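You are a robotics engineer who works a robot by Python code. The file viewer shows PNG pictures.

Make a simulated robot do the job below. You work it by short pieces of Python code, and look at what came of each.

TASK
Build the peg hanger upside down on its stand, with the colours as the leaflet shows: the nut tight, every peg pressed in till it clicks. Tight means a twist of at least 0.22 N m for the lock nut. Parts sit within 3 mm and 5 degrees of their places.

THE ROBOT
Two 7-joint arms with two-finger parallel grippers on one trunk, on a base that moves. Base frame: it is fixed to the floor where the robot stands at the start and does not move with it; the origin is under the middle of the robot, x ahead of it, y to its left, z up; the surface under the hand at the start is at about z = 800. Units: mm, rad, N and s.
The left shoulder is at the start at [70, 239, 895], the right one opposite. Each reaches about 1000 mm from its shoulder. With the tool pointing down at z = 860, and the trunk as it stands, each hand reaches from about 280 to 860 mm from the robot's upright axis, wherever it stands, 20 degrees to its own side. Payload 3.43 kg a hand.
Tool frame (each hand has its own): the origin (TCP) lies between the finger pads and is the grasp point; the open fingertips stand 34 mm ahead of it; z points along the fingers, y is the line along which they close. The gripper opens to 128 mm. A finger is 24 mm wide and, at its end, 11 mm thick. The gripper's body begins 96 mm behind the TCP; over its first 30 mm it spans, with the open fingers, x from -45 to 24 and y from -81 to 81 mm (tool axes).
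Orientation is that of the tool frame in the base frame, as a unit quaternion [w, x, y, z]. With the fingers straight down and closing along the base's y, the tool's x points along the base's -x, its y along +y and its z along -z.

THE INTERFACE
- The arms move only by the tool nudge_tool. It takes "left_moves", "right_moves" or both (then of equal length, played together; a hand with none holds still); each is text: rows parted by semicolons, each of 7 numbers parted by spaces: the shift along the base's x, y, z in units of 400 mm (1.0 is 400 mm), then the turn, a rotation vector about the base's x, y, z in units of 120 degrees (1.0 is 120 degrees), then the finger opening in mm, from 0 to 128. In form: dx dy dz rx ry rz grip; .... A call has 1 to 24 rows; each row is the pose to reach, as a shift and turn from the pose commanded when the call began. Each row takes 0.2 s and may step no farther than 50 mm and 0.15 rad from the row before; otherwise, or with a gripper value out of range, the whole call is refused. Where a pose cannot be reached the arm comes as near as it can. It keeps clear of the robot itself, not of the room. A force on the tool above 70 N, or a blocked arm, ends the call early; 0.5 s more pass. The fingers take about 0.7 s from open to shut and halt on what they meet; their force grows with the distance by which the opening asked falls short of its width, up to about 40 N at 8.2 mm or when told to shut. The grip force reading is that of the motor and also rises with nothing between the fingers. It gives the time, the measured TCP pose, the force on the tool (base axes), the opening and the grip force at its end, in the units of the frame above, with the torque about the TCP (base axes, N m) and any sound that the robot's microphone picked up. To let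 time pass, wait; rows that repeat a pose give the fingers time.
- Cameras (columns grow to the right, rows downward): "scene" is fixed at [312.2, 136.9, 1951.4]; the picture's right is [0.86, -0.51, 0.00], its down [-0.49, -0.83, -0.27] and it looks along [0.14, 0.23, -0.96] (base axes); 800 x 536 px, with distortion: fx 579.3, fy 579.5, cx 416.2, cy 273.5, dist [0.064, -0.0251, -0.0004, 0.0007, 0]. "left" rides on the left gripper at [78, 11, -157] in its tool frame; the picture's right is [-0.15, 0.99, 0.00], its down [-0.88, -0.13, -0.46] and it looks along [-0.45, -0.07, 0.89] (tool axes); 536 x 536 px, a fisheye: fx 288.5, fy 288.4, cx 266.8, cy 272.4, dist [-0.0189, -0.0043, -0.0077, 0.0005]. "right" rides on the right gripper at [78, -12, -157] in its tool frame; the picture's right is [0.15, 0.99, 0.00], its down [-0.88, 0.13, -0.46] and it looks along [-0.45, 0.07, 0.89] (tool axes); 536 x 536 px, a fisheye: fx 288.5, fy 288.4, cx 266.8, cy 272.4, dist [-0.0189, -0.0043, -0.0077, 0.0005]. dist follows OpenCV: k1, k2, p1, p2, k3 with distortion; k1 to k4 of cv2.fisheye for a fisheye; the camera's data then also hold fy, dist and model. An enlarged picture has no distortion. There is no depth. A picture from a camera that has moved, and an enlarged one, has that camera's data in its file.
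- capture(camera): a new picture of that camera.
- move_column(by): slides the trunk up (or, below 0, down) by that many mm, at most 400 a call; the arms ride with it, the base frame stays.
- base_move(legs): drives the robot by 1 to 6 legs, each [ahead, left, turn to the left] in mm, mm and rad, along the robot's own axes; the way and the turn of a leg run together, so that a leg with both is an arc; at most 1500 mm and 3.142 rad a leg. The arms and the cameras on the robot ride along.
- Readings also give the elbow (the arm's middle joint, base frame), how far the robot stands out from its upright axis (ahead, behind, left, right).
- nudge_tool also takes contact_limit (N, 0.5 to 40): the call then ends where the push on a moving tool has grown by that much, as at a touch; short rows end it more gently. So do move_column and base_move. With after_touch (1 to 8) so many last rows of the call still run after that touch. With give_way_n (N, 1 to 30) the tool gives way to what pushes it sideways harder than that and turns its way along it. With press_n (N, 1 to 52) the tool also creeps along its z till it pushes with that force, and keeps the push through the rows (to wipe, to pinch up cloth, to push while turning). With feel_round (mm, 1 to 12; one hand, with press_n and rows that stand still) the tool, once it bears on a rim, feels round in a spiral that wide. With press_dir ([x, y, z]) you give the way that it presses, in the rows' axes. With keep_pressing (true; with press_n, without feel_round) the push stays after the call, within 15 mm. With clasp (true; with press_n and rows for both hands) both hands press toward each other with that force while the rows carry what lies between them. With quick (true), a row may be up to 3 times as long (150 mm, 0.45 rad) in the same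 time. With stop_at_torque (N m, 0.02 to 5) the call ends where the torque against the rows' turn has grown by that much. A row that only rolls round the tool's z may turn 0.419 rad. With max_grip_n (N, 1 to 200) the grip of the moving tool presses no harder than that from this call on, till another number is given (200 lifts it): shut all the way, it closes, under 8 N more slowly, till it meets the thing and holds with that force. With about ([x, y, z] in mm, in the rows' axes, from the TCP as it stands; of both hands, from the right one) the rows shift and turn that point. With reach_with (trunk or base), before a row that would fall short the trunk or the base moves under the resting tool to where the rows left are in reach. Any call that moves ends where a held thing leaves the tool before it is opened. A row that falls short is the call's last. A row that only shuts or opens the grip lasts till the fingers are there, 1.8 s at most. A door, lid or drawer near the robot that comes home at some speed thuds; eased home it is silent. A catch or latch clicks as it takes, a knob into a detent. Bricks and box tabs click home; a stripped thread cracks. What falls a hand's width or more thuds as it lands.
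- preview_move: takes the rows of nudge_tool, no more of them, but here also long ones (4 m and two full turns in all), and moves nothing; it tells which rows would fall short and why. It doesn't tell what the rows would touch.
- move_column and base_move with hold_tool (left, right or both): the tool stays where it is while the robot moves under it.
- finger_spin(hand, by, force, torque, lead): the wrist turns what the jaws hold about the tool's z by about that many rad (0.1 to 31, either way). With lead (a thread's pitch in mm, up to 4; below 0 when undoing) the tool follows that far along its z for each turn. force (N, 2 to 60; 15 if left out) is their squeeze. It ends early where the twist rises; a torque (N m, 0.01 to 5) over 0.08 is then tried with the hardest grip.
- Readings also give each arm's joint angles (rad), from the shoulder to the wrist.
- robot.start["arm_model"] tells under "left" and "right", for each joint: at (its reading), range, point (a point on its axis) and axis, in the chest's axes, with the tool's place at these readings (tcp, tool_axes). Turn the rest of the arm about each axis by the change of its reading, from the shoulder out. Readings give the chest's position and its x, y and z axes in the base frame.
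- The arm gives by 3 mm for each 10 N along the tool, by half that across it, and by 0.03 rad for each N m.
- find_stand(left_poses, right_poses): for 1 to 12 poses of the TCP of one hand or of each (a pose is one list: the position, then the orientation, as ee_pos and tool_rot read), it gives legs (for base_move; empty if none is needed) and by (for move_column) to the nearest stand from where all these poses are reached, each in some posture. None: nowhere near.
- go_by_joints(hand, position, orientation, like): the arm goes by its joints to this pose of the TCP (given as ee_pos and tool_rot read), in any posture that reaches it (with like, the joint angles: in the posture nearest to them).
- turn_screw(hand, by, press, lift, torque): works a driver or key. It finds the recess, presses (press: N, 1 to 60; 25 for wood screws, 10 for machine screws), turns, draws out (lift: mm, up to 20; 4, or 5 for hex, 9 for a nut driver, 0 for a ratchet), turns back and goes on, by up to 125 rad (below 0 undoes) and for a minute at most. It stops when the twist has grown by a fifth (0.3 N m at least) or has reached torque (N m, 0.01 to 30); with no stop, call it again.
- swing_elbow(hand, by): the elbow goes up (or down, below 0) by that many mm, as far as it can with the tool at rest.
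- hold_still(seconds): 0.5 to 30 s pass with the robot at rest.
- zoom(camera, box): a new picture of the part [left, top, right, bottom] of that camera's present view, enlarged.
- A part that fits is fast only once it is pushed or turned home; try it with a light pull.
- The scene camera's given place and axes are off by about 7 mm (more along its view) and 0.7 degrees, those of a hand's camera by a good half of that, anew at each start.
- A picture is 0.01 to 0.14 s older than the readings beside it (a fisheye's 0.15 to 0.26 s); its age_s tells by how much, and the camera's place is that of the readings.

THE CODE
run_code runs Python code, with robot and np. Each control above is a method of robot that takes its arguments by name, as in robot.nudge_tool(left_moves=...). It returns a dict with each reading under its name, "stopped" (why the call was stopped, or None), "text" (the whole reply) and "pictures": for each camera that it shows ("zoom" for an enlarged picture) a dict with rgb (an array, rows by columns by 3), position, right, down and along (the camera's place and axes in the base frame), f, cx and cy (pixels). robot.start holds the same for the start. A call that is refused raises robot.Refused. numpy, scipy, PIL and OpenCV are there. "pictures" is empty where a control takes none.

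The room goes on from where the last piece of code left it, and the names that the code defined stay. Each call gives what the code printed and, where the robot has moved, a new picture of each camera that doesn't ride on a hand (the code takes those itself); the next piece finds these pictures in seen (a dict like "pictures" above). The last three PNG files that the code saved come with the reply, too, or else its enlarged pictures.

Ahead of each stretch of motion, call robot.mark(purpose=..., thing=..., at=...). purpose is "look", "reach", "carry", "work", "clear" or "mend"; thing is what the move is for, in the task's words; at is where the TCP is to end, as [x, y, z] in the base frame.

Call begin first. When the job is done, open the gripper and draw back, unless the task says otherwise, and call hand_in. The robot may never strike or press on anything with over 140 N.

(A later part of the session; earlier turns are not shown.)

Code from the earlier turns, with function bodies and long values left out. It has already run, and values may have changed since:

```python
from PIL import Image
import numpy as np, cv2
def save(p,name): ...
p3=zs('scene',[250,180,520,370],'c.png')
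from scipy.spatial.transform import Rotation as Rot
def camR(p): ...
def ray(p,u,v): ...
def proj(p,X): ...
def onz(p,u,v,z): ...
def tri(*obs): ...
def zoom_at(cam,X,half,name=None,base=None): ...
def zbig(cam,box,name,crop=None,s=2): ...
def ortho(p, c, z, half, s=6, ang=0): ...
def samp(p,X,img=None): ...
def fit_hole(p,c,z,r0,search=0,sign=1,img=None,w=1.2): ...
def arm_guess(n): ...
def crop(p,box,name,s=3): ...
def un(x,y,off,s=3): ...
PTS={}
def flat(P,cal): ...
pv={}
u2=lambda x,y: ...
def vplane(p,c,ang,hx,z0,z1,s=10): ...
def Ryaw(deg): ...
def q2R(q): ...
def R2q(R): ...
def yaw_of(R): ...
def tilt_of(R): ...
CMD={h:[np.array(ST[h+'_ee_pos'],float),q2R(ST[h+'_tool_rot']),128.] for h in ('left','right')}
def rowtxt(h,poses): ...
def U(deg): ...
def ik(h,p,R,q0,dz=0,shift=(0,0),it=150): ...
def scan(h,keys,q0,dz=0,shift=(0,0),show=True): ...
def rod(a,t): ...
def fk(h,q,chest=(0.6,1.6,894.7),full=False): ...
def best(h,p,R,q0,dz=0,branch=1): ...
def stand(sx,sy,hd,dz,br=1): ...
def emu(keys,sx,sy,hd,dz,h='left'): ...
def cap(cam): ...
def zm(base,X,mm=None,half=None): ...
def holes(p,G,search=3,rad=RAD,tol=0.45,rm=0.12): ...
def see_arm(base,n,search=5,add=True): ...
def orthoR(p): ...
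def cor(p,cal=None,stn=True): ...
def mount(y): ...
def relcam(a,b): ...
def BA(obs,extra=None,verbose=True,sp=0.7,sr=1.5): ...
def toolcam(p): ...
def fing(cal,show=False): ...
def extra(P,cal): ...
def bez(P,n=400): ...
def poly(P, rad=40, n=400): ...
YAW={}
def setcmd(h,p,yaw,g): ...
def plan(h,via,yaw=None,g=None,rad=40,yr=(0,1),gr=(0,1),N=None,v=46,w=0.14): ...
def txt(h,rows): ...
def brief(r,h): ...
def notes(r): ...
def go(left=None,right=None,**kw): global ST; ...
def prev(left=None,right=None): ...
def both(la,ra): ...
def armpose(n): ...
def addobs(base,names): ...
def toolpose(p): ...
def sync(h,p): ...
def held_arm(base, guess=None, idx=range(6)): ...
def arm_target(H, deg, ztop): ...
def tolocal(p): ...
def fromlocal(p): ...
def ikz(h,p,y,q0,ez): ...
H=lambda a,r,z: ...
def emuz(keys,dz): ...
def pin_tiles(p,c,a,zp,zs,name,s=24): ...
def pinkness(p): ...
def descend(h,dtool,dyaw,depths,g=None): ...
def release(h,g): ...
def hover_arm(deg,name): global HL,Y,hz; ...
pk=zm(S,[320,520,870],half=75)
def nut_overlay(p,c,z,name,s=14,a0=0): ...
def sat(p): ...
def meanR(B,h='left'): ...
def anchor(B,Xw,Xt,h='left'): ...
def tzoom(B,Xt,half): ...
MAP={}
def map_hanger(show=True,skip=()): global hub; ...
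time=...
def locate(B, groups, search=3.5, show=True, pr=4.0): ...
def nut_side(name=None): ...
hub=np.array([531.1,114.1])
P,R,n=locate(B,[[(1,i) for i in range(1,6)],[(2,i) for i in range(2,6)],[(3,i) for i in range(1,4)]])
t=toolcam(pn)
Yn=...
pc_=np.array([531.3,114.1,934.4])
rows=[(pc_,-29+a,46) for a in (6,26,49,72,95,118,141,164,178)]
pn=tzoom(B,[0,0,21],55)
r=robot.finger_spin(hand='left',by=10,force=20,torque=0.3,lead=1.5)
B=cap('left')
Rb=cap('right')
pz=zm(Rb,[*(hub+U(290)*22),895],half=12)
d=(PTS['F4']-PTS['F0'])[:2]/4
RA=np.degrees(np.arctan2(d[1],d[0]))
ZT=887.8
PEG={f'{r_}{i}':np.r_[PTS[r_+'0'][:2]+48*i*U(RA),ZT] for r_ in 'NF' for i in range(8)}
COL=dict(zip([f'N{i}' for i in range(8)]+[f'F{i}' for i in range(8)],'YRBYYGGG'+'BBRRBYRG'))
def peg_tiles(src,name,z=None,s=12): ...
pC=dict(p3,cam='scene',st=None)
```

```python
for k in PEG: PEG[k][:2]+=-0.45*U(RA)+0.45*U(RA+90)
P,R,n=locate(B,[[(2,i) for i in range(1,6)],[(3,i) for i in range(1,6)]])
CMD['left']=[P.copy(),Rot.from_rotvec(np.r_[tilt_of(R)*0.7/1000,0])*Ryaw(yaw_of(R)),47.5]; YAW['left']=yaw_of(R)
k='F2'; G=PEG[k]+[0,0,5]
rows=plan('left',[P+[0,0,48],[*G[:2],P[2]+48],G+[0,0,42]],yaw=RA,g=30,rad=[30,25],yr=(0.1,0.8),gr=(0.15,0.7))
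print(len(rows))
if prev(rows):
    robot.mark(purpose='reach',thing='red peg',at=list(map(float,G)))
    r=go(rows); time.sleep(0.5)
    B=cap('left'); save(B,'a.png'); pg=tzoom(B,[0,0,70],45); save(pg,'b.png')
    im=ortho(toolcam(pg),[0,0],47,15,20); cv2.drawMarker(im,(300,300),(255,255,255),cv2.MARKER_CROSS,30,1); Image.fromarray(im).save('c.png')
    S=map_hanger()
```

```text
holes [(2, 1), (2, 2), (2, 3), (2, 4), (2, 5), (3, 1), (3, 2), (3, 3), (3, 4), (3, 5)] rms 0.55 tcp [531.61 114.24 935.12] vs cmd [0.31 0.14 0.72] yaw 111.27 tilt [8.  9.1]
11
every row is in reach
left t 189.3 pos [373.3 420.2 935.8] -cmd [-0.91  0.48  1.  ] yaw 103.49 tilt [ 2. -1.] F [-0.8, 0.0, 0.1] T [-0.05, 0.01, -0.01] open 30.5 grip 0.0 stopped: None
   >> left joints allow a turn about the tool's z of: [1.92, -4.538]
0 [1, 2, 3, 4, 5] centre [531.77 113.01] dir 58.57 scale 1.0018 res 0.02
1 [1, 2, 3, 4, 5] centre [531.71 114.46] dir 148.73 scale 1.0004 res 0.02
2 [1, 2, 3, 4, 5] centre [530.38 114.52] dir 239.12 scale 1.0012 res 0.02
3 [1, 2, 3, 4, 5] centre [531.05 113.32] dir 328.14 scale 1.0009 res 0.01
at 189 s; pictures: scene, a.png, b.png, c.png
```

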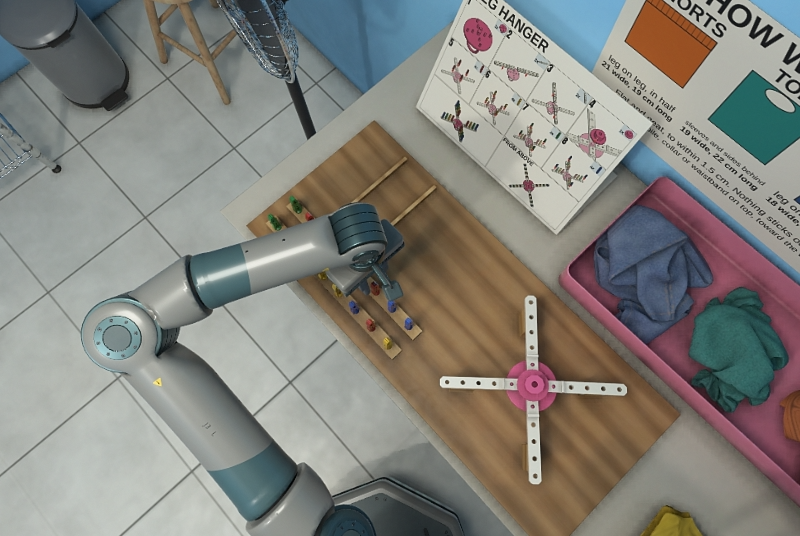

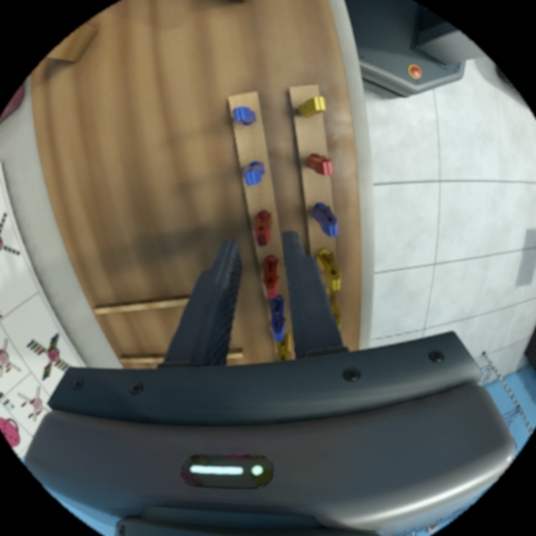

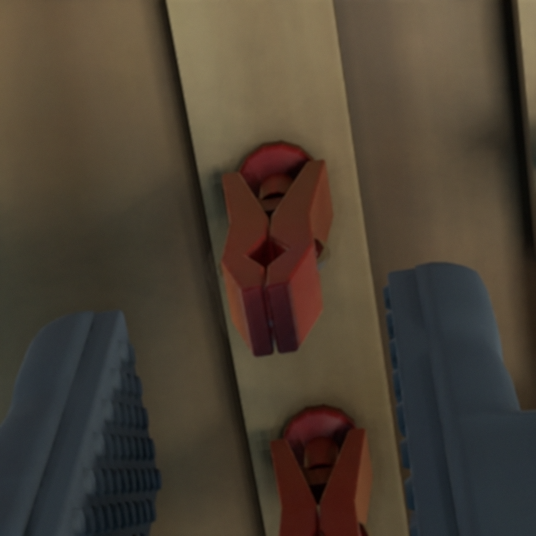

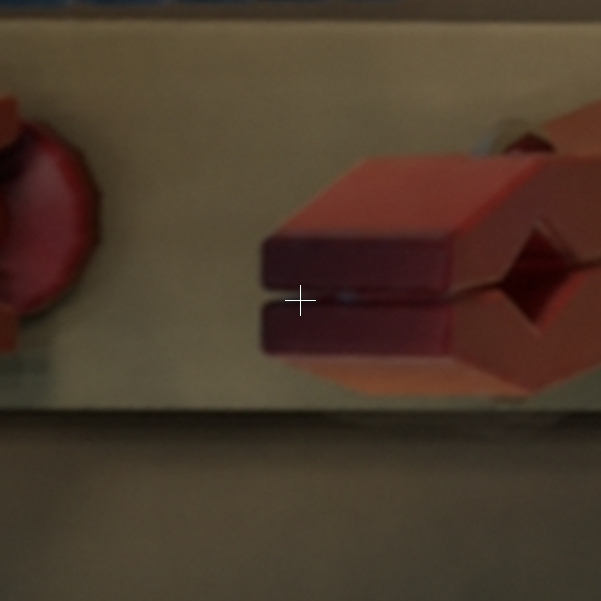

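```python
ps=zm(S,[*hub,905],half=45); print('nut top (scene)',fit_hole(cor(ps),hub,913.4,5.3,search=2))
CMD['left'][0]=CMD['left'][0]+np.r_[1.8*U(RA),0.7]
rows=plan('left',[G],g=22,v=25); rows.append((*rows[-1][:2],0))
r=go(rows)
B=cap('left'); pg=tzoom(B,[0,0,40],45); crop(pg,(0,0,536,536),'a.png',2)
def peg_view(pg,name,zt=5,x=0,y=0):
    t=toolcam(pg); ims=[]
    for z,rr in ((zt,None),(zt+63.8-1,7)):
        im=np.clip(ortho(t,[x,y],z,14,20)*1.5,0,255).astype(np.uint8).copy(); cv2.drawMarker(im,(280,280),(255,255,255),cv2.MARKER_CROSS,30,1)
        if rr: cv2.circle(im,(280,280),rr*20,(255,255,255),1)
        else: cv2.rectangle(im,(180,220),(380,340),(255,255,255),1)
        ims.append(im)
    Image.fromarray(np.hstack(ims)).save(name)
peg_view(pg,'b.png')
```

```text
nut top (scene) (array([531.06, 113.63, 913.4 ]), np.float64(5.393202620145021), np.float64(0.03703962079795398))
left t 190.5 pos [375.5 419.4 890.4] -cmd [ 1.29 -0.32 -2.4 ] yaw 103.49 tilt [-0.  3.] F [1.0, 0.2, 0.3] T [0.0, 0.0, -0.02] open 13.1 grip 39.7 stopped: None
   >> left joints allow a turn about the tool's z of: [1.92, -4.538]
at 191 s; pictures: scene, a.png, b.png
```

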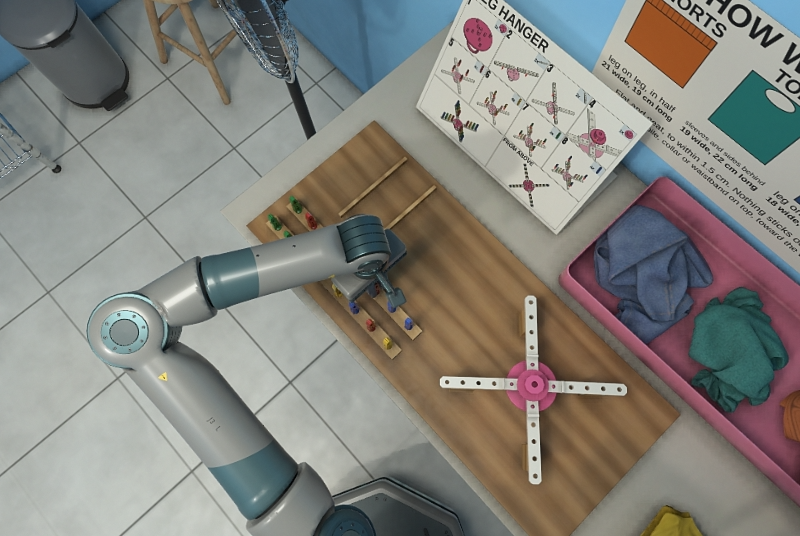

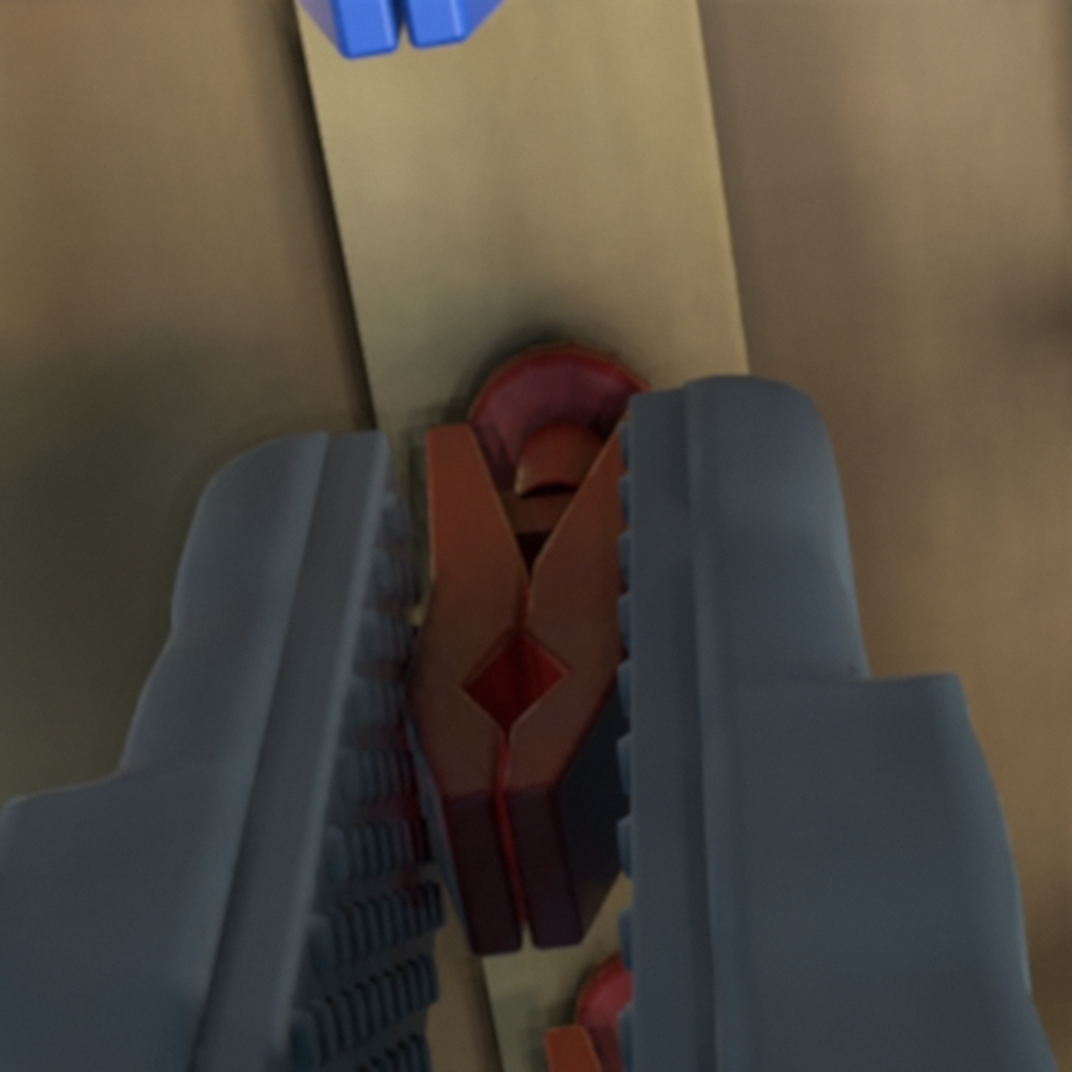

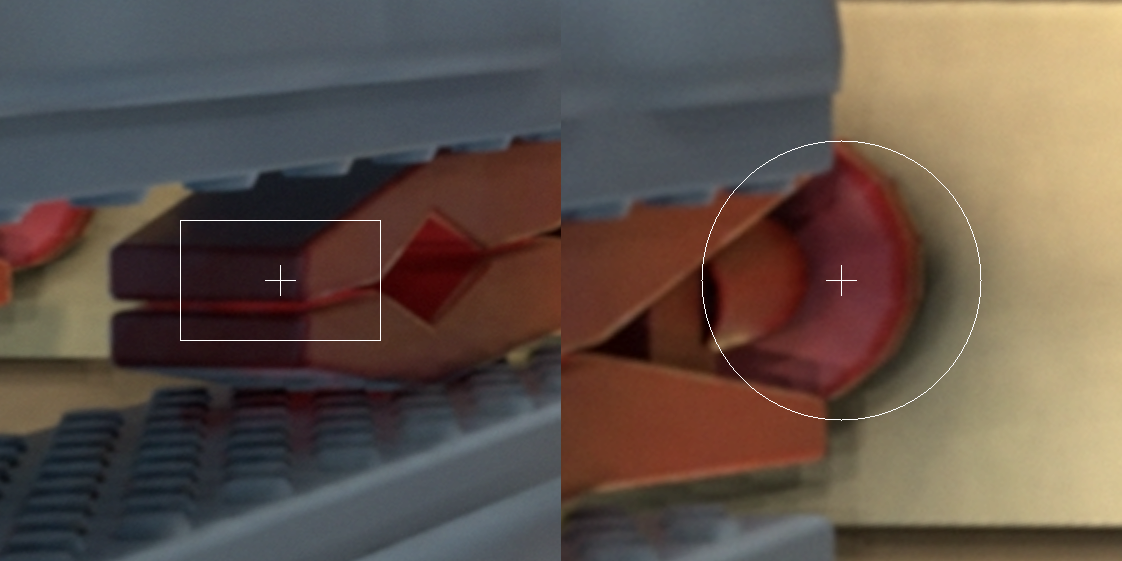

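```python
PLACED={}
def armdir(k):
    d=MAP[(k,5)]-MAP[(k,0)]; return np.degrees(np.arctan2(d[1],d[0]))
def pegyaw(k): return armdir(k)%180
def seg_dist(a,b,c):
    a,b,c=[np.array(v[:2],float) for v in (a,b,c)]; t=np.clip((c-a)@(b-a)/((b-a)@(b-a)),0,1); return np.linalg.norm(a+t*(b-a)-c)
def tail(h,rows,end,steps):
    y,g=rows[-1][1],rows[-1][2]; return rows+[(np.array(end)+[0,0,s],y,g) for s in steps]
def carry_peg(k,i,PT,name,gap=17):
    # PT: collar's underside centre in the tool frame
    y=pegyaw(k); Hh=MAP[(k,i)]; T=Hh+[0,0,gap]-Ryaw(y).apply(PT); p=CMD['left'][0].copy()
    near=[q for q in PLACED if seg_dist(p,T,MAP[q])<24]
    zf=(957+8 if near else 914+8)+PT[2]+12
    zf=max(zf,T[2]+38)
    rows=plan('left',[[*p[:2],zf],[*T[:2],zf],T+[0,0,12]],yaw=y,rad=[45 if not near else 60,25],yr=(0.2,0.75))
    rows=[(p+[0,0,6],YAW['left'],0)]+rows if False else rows
    rows=tail('left',rows,T,(7,3,1,0))
    if len(rows)>24 or not prev(rows): print('not moved',len(rows)); return None
    robot.mark(purpose='carry',thing=name,at=list(map(float,T)))
    return go(rows)
CMD['left'][0]=PEG['F2']+[0,0,2.5]+np.r_[-2.2*U(RA),0]
PT=np.array([-2.3,0.0,2.6+63.8])
r=carry_peg(3,2,PT,'red peg')
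B=cap('left'); save(B,'a.png'); pg=tzoom(B,[0,0,45],45); peg_view(pg,'b.png',2.7,-2.3,0)
Rb=cap('right'); pz=zm(Rb,MAP[(3,2)]+[0,0,20],half=14); Image.fromarray(np.clip(pz['rgb']*2,0,255).astype(np.uint8)).resize((804,804),Image.LANCZOS).save('c.png')
P,R,n=locate(B,[[(3,i) for i in range(3,6)],[(0,i) for i in range(1,6)],[(2,i) for i in range(1,6)]])
```

```text
every row is in reach
left t 194.3 pos [589.5  77.2 978.5] -cmd [-1.26  0.98  1.9 ] yaw 147.95 tilt [7. 2.] F [-0.3, -0.5, -0.3] T [0.0, -0.03, 0.03] open 13.1 grip 39.9 stopped: None
   >> left joints allow a turn about the tool's z of: [3.491, -2.793]
holes [(3, 3), (3, 4), (3, 5), (0, 3), (0, 4), (0, 5), (2, 1), (2, 2), (2, 3), (2, 4), (2, 5)] rms 0.42 tcp [590.38  76.56 979.85] vs cmd [-0.37  0.34  3.25] yaw 147.95 tilt [4.3 4.9]
at 194 s; pictures: scene, a.png, b.png, c.png
```

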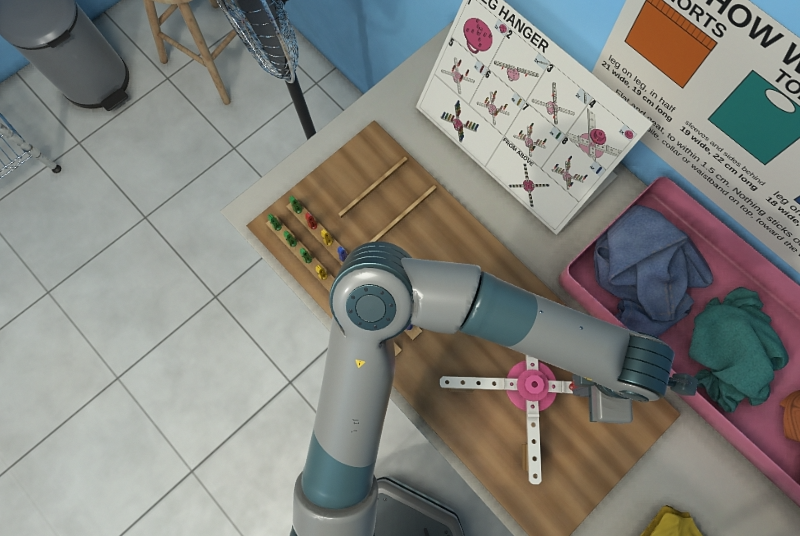

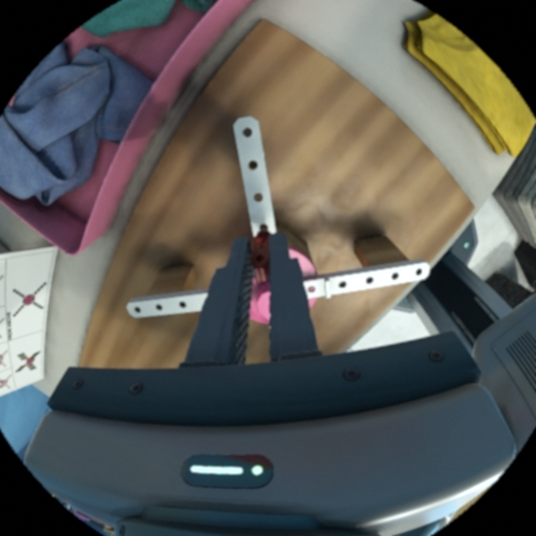

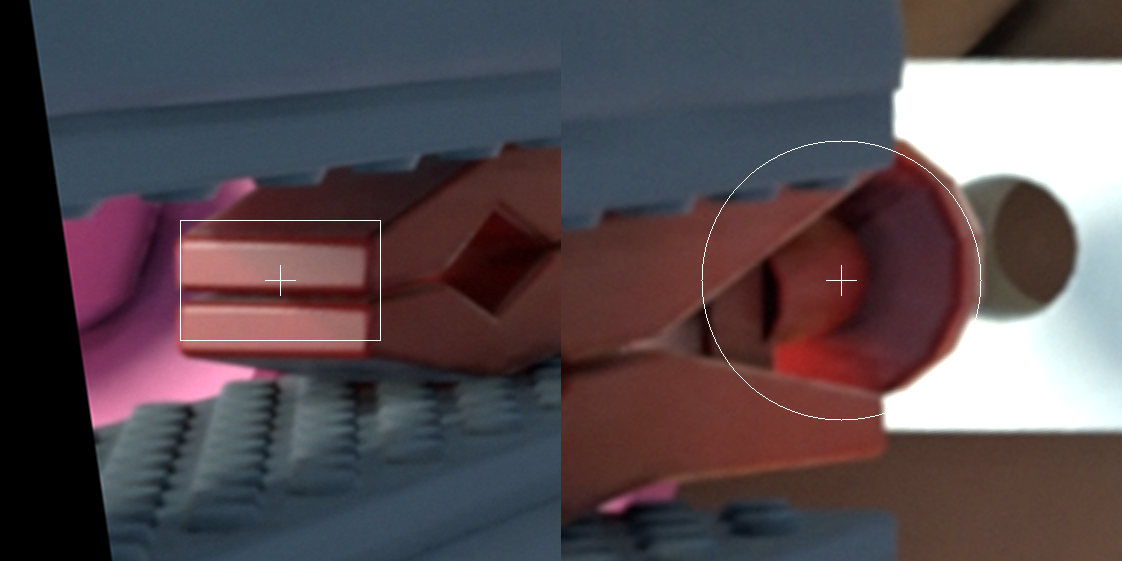

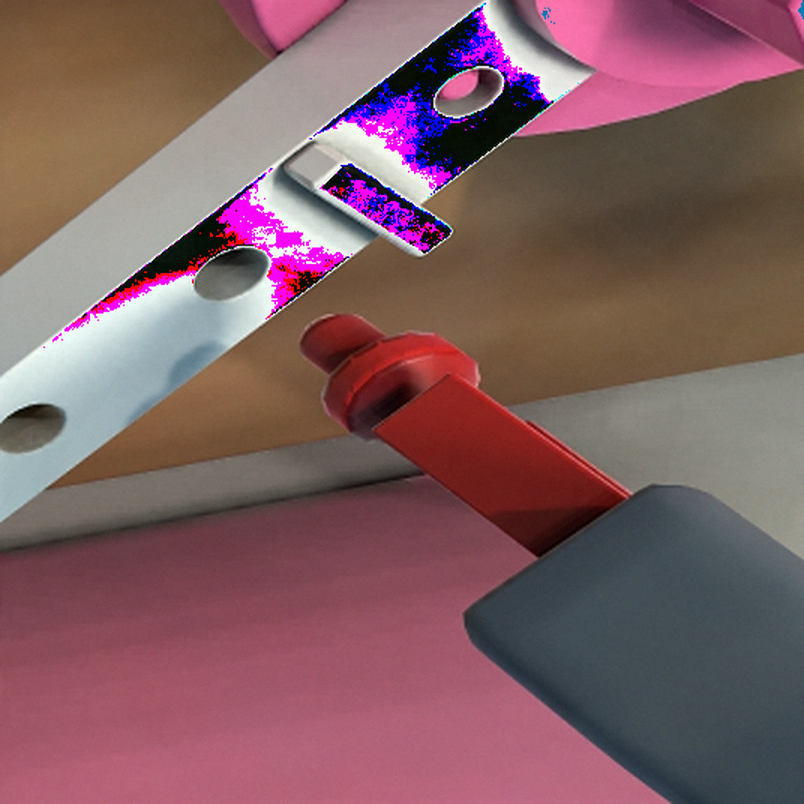

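```python
def side_view(key,name,Xs=(),half=14,up=14):
    Rb=cap('right'); pz=zm(Rb,MAP[key]+[0,0,up],half=half); c=cor(pz)
    o=holes(pz,{key:MAP[key]},search=5,rad={key:4.08},rm=0.2)
    off=(o[key][0]-MAP[key]) if key in o else None
    im=cv2.resize(np.clip(pz['rgb'].astype(float)*1.6,0,255).astype(np.uint8),None,fx=2,fy=2,interpolation=cv2.INTER_CUBIC)
    o_=off if off is not None else 0
    def px(X): return tuple(np.round((proj(c,np.array(X)+o_)[0]+.5)*2-.5).astype(int))
    cv2.line(im,px(MAP[key]),px(MAP[key]+[0,0,40]),(255,255,0),1)
    for z in range(0,41,5): cv2.circle(im,px(MAP[key]+[0,0,z]),2,(255,255,0),-1)
    for X,rr in Xs:
        for th in range(0,360,15): cv2.circle(im,px(np.array(X)+np.r_[rr*U(th),0]),1,(0,255,255),-1)
    Image.fromarray(im).save(name); return off
col=P+R.apply([-2.3,0.5,66.4]); tip=P+R.apply([-2.3,0.7,74.4]); print('collar',col,'tip',tip,'hole',MAP[(3,2)])
print(side_view((3,2),'a.png',[(col,7),(tip,3.6)]))
```

```text
collar [587.85  77.64 913.46] tip [587.7   77.5  905.46] hole [588.81  77.43 893.2 ]
[0.02 1.07 0.  ]
at 194 s; pictures: a.png
```

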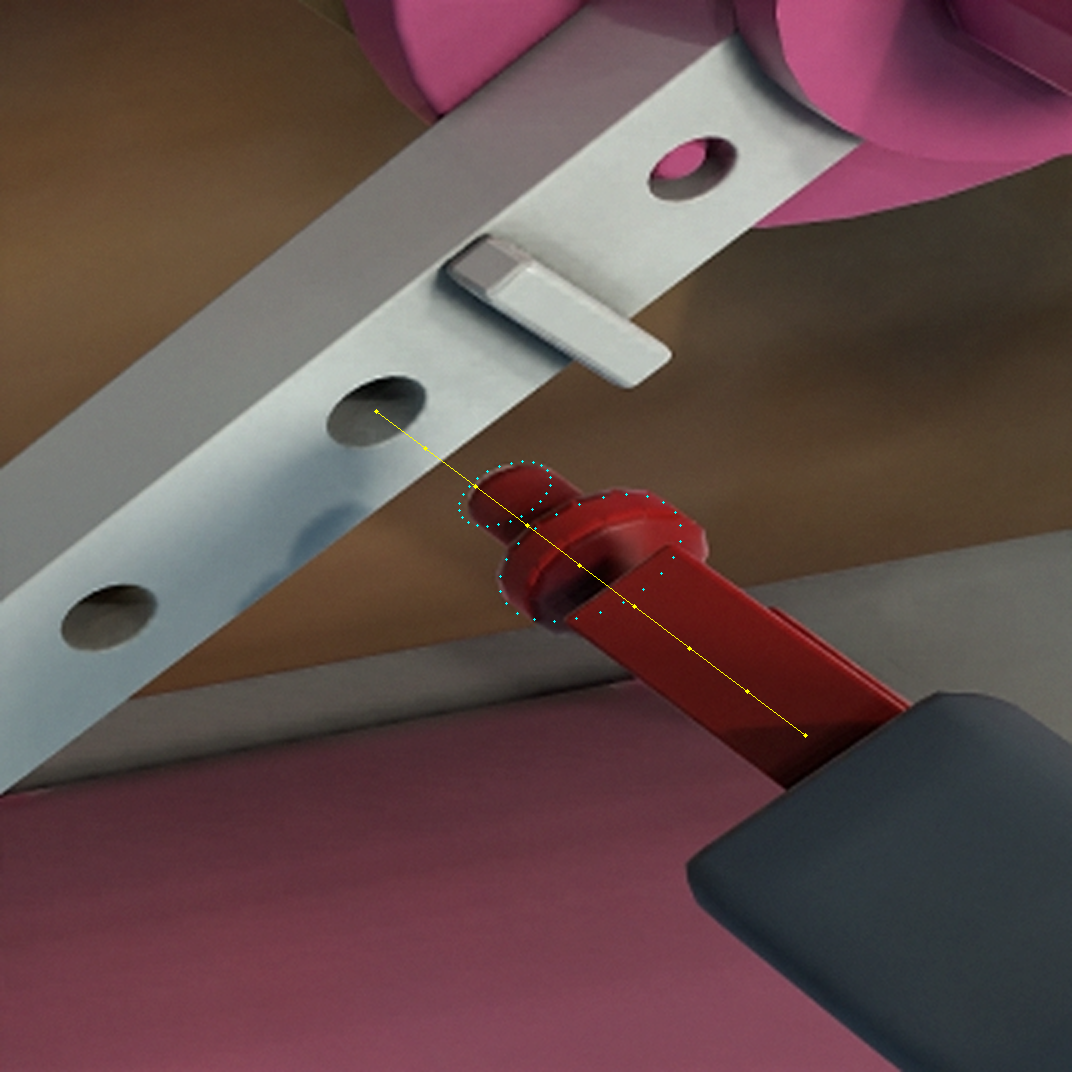

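```python
y=YAW['left']; CMD['left']=[P.copy(),Ryaw(y),0]
dv=np.array([1.2,-0.1,0])
rows=[(P+dv-[0,0,k],y,0) for k in (2,5,9,12,14.5,17,19,21,23)]
robot.mark(purpose='work',thing='red peg',at=list(map(float,P+dv-[0,0,20.3])))
r=go(rows,None,contact_limit=7)
B=cap('left'); P2,R2_,n=locate(B,[[(3,i) for i in range(3,6)],[(0,i) for i in range(1,6)],[(2,i) for i in range(1,6)]])
col=P2+R2_.apply([-2.6,0.5,66.4]); print('collar',col-MAP[(3,2)])
pg=tzoom(B,[0,0,45],45); peg_view(pg,'b.png',2.7,-2.3,0); side_view((3,3),'a.png',[(col,7)],half=18)
```

```text
left t 196.3 pos [591.6  77.  963.7] -cmd [0. 0. 0.] yaw 147.84 tilt [ 6. -2.] F [0.3, -1.8, -0.7] T [-0.01, -0.03, -0.01] open 13.0 grip 39.4 stopped: stopped in row 8 (left hand): the force on the tool changed by as much as was asked; the commanded pose now lies on the row's line, as far along as the tool got
   >> left joints allow a turn about the tool's z of: [3.491, -2.793]
   >> stopped in row 8 (left hand): the force on the tool changed by as much as was asked; the commanded pose now lies on the row's line, as far along as the tool got
holes [(3, 3), (3, 4), (3, 5), (0, 3), (0, 4), (0, 5), (2, 1), (2, 2), (2, 3), (2, 4), (2, 5)] rms 0.32 tcp [591.28  76.18 964.2 ] vs cmd [-0.32 -0.82  0.5 ] yaw 147.46 tilt [ 7.6 -1. ]
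collar [0.08 0.23 4.61]
at 196 s; pictures: scene, b.png, a.png
```

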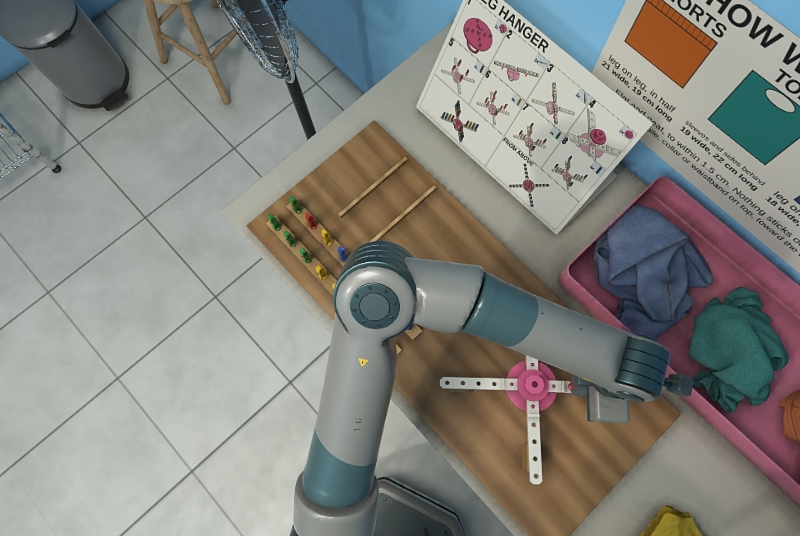

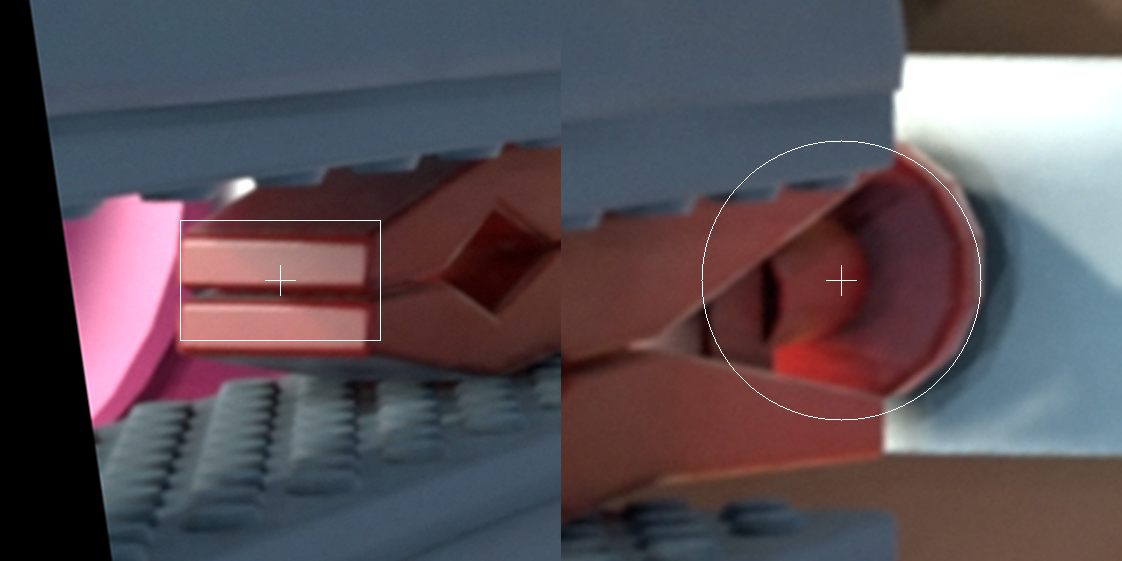

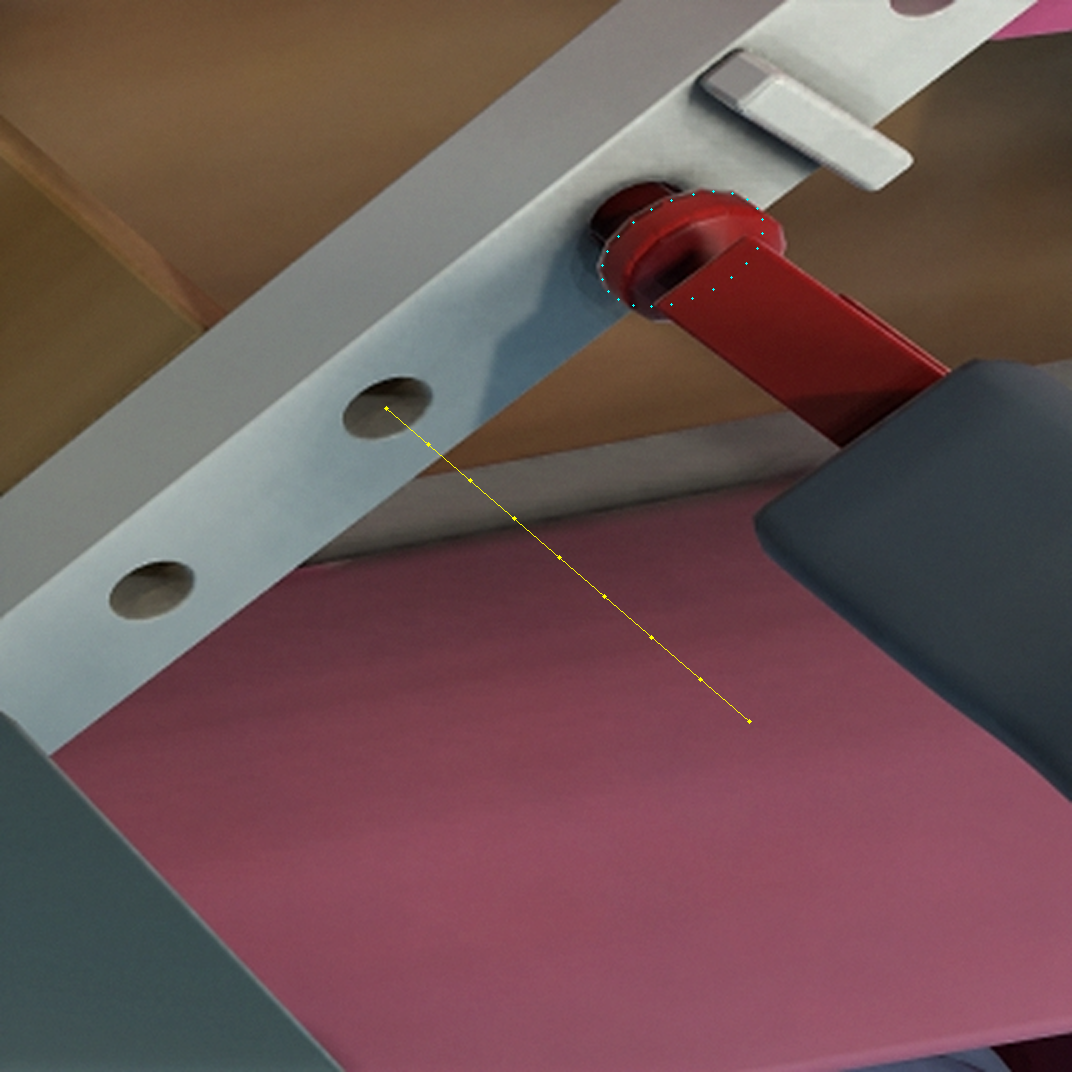

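```python
CMD['left'][0]=P2.copy()
rows=[(P2-[0,0,k],YAW['left'],0) for k in (1.5,3,4.5,4.6,4.6,4.6)]
r=go(rows,None,press_n=20)
B=cap('left'); P3,R3_,n=locate(B,[[(3,i) for i in range(3,6)],[(0,i) for i in range(1,6)],[(2,i) for i in range(1,6)]])
col=P3+R3_.apply([-2.6,0.5,66.4]); print('collar',col-MAP[(3,2)])
pg=tzoom(B,[0,0,45],45); peg_view(pg,'b.png',2.7,-2.3,0); side_view((3,3),'a.png',[(MAP[(3,2)],7)],half=18)
```

```text
left t 197.7 pos [590.2  77.6 960.3] -cmd [0. 0. 0.] yaw 147.95 tilt [ 3. -5.] F [0.2, 2.6, 21.1] T [0.21, 0.01, 0.02] open 13.0 grip 39.9 stopped: None
   >> left joints allow a turn about the tool's z of: [3.491, -2.793]
   >> heard: snap
holes [(3, 3), (3, 4), (3, 5), (0, 3), (0, 4), (0, 5), (2, 1), (2, 2), (2, 3), (2, 4), (2, 5)] rms 0.36 tcp [590.99  76.27 959.74] vs cmd [ 0.79 -1.33 -0.56] yaw 147.45 tilt [ 3.6 -3.7]
collar [-0.03  0.05  0.13]
at 198 s; pictures: scene, b.png, a.png
```

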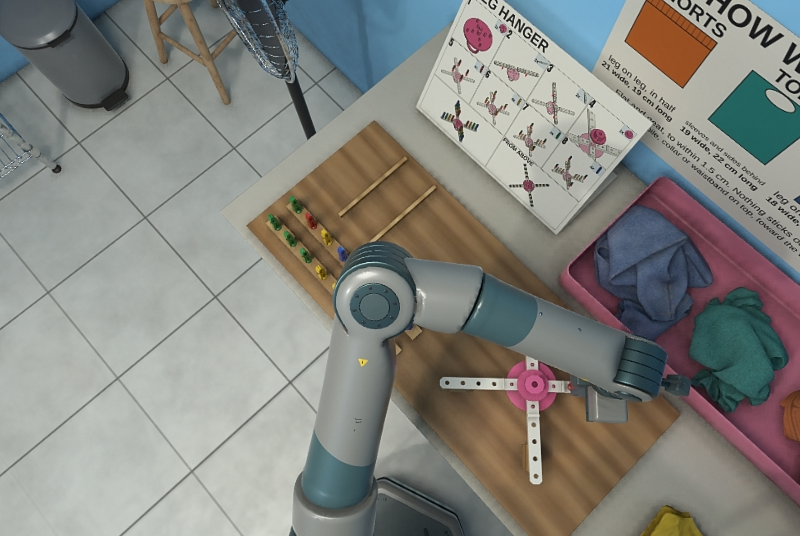

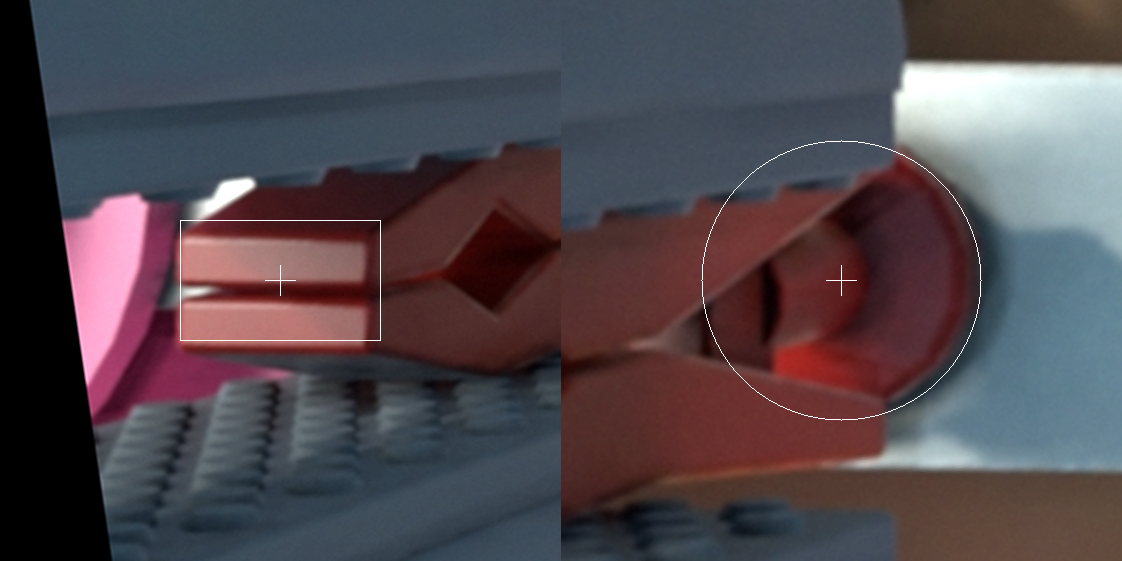

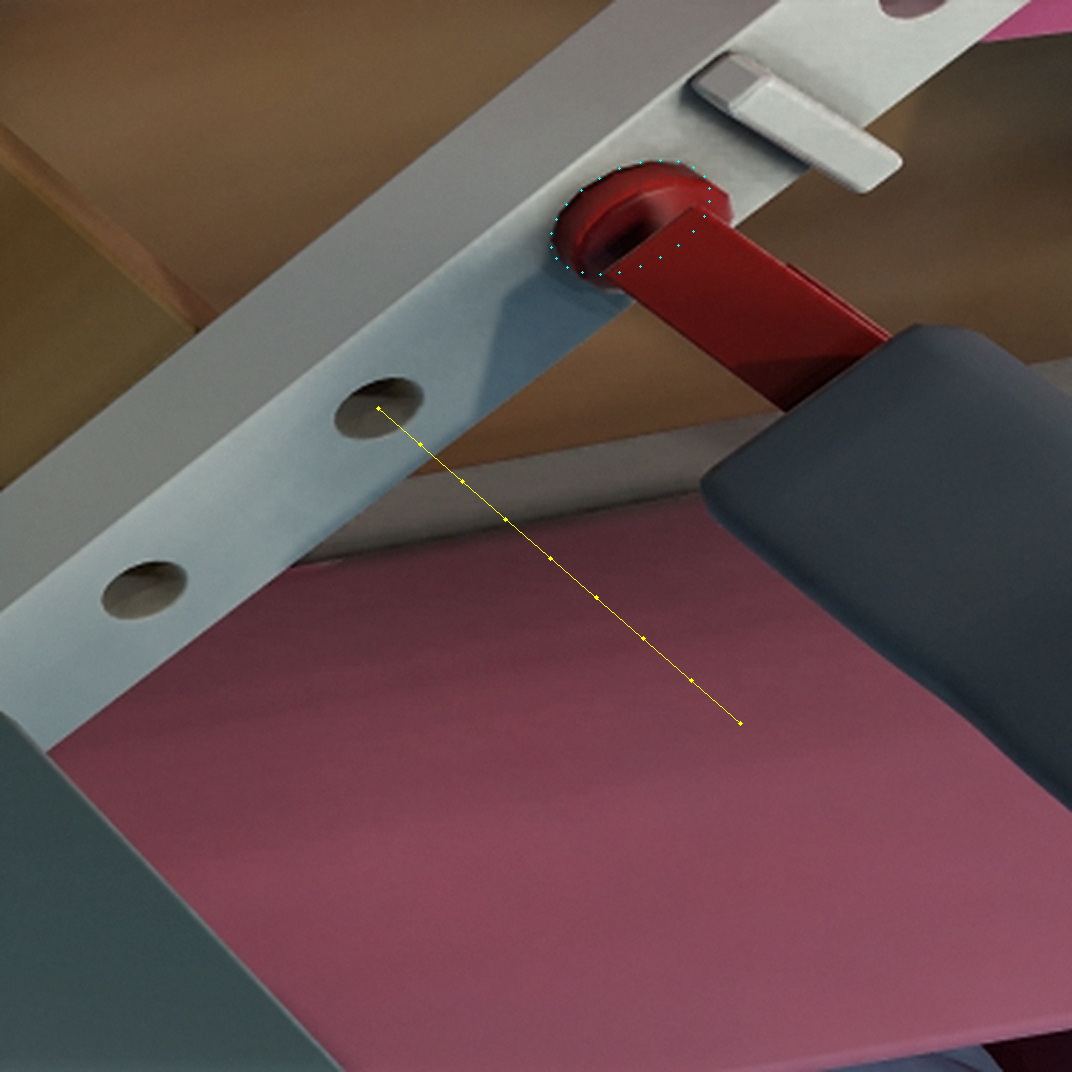

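```python
CMD['left'][0]=P3.copy()
r=go([(P3+[0,0,k],YAW['left'],0) for k in (1.0,2.0)])
B=cap('left'); P4,R4_,n=locate(B,[[(3,i) for i in range(3,6)],[(0,i) for i in range(1,6)],[(2,i) for i in range(1,6)]],pr=12)
print('collar',P4+R4_.apply([-2.6,0.5,66.4])-MAP[(3,2)], 'camera z',toolpose(B)[0])
side_view((3,3),'a.png',[(MAP[(3,2)],7)],half=18)
```

```text
left t 198.2 pos [590.6  77.5 960.3] -cmd [-0.39  1.23 -1.44] yaw 147.84 tilt [5. 3.] F [-1.3, 3.2, 17.4] T [0.25, 0.13, 0.02] open 13.0 grip 40.2 stopped: None
   >> left joints allow a turn about the tool's z of: [3.491, -2.793]
holes [(3, 3), (3, 4), (3, 5), (0, 3), (0, 4), (0, 5), (2, 1), (2, 2), (2, 3), (2, 4), (2, 5)] rms 0.32 tcp [591.16  76.13 959.61] vs cmd [ 0.16 -0.14 -2.13] yaw 147.46 tilt [ 5.3 -0.9]
collar [-0.05  0.02  0.01] camera z [591.66  78.47 959.99]
at 198 s; pictures: scene, a.png
```

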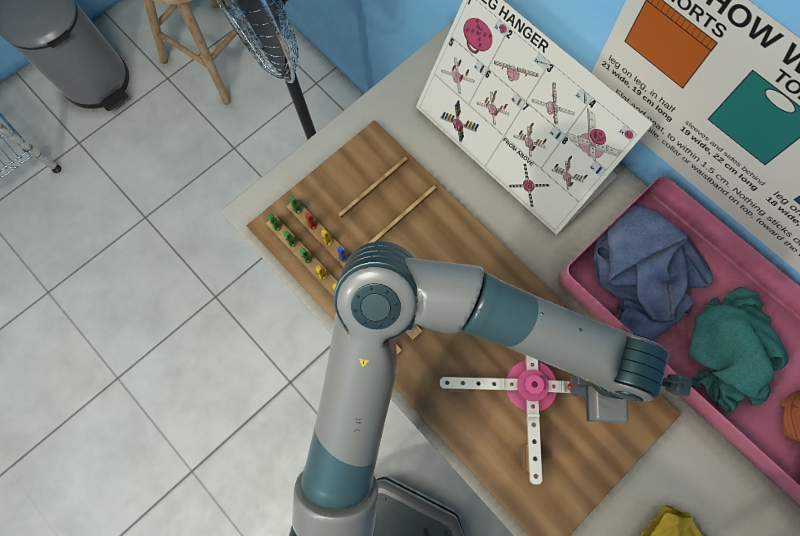

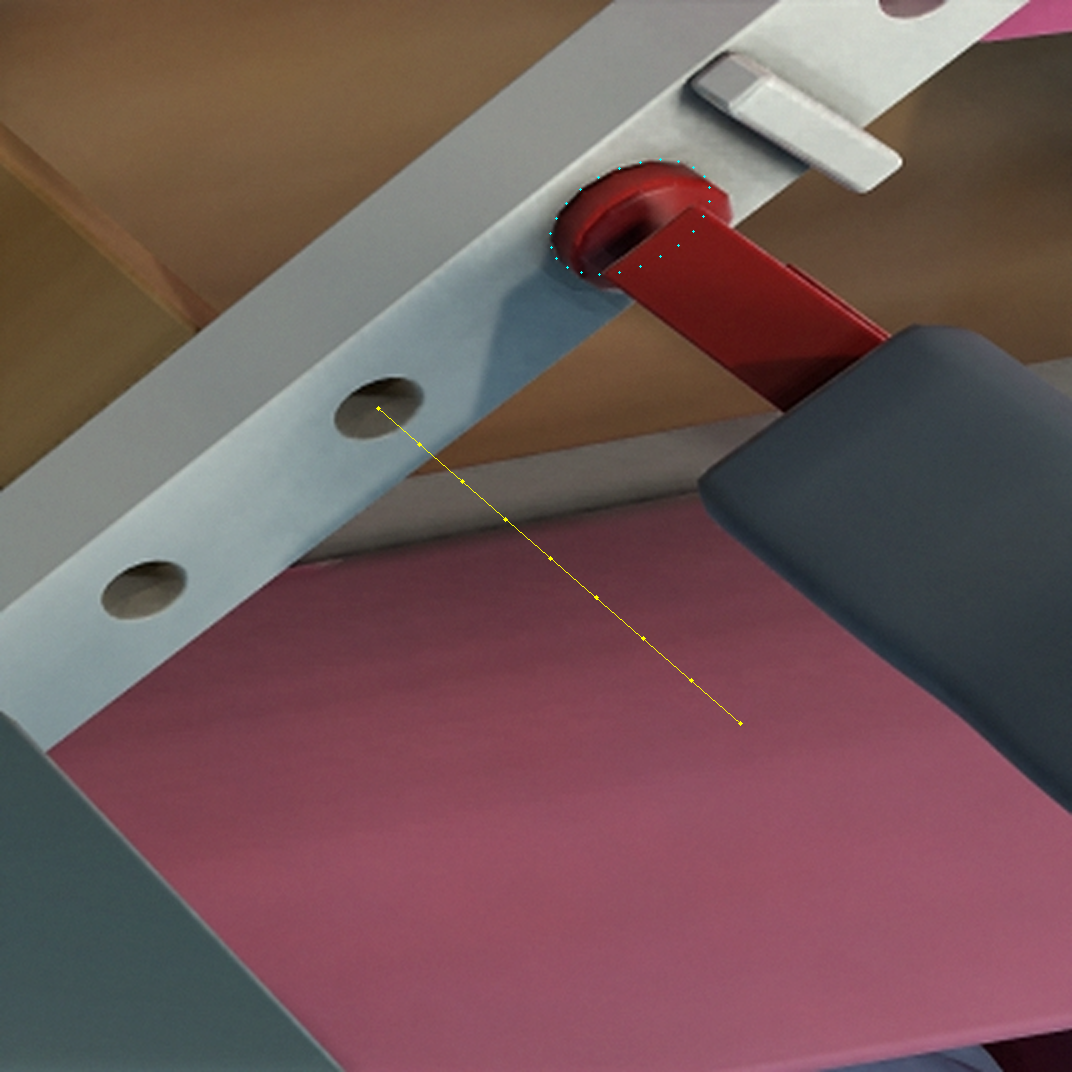

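```python
p=CMD['left'][0].copy()
r=go([(p+[0,0,k],YAW['left'],0) for k in (3,5.5,7,7.5)])
B=cap('left'); P4,R4_,n=locate(B,[[(3,i) for i in range(3,6)],[(0,i) for i in range(1,6)],[(2,i) for i in range(1,6)]],pr=12)
print('collar',P4+R4_.apply([-2.6,0.5,66.4])-MAP[(3,2)], 'camera z',toolpose(B)[0])
print(side_view((3,3),'a.png',[(MAP[(3,2)],7)],half=18))
```

```text
left t 199.1 pos [593.   77.1 960.3] -cmd [ 2.01  0.83 -8.94] yaw 147.84 tilt [-3.  3.] F [-1.2, 0.5, -0.7] T [0.07, 0.13, 0.02] open 13.0 grip 40.1 stopped: None
   >> left joints allow a turn about the tool's z of: [3.491, -2.793]
holes [(3, 3), (3, 4), (3, 5), (0, 3), (0, 4), (0, 5), (2, 1), (2, 2), (2, 3), (2, 4), (2, 5)] rms 0.42 tcp [591.38  76.4  959.92] vs cmd [ 0.39  0.13 -9.32] yaw 147.46 tilt [0.4 2.1]
collar [-0.03 -0.03  0.32] camera z [593.01  78.96 959.16]
[-0.17 -0.58  0.  ]
at 199 s; pictures: scene, a.png
```

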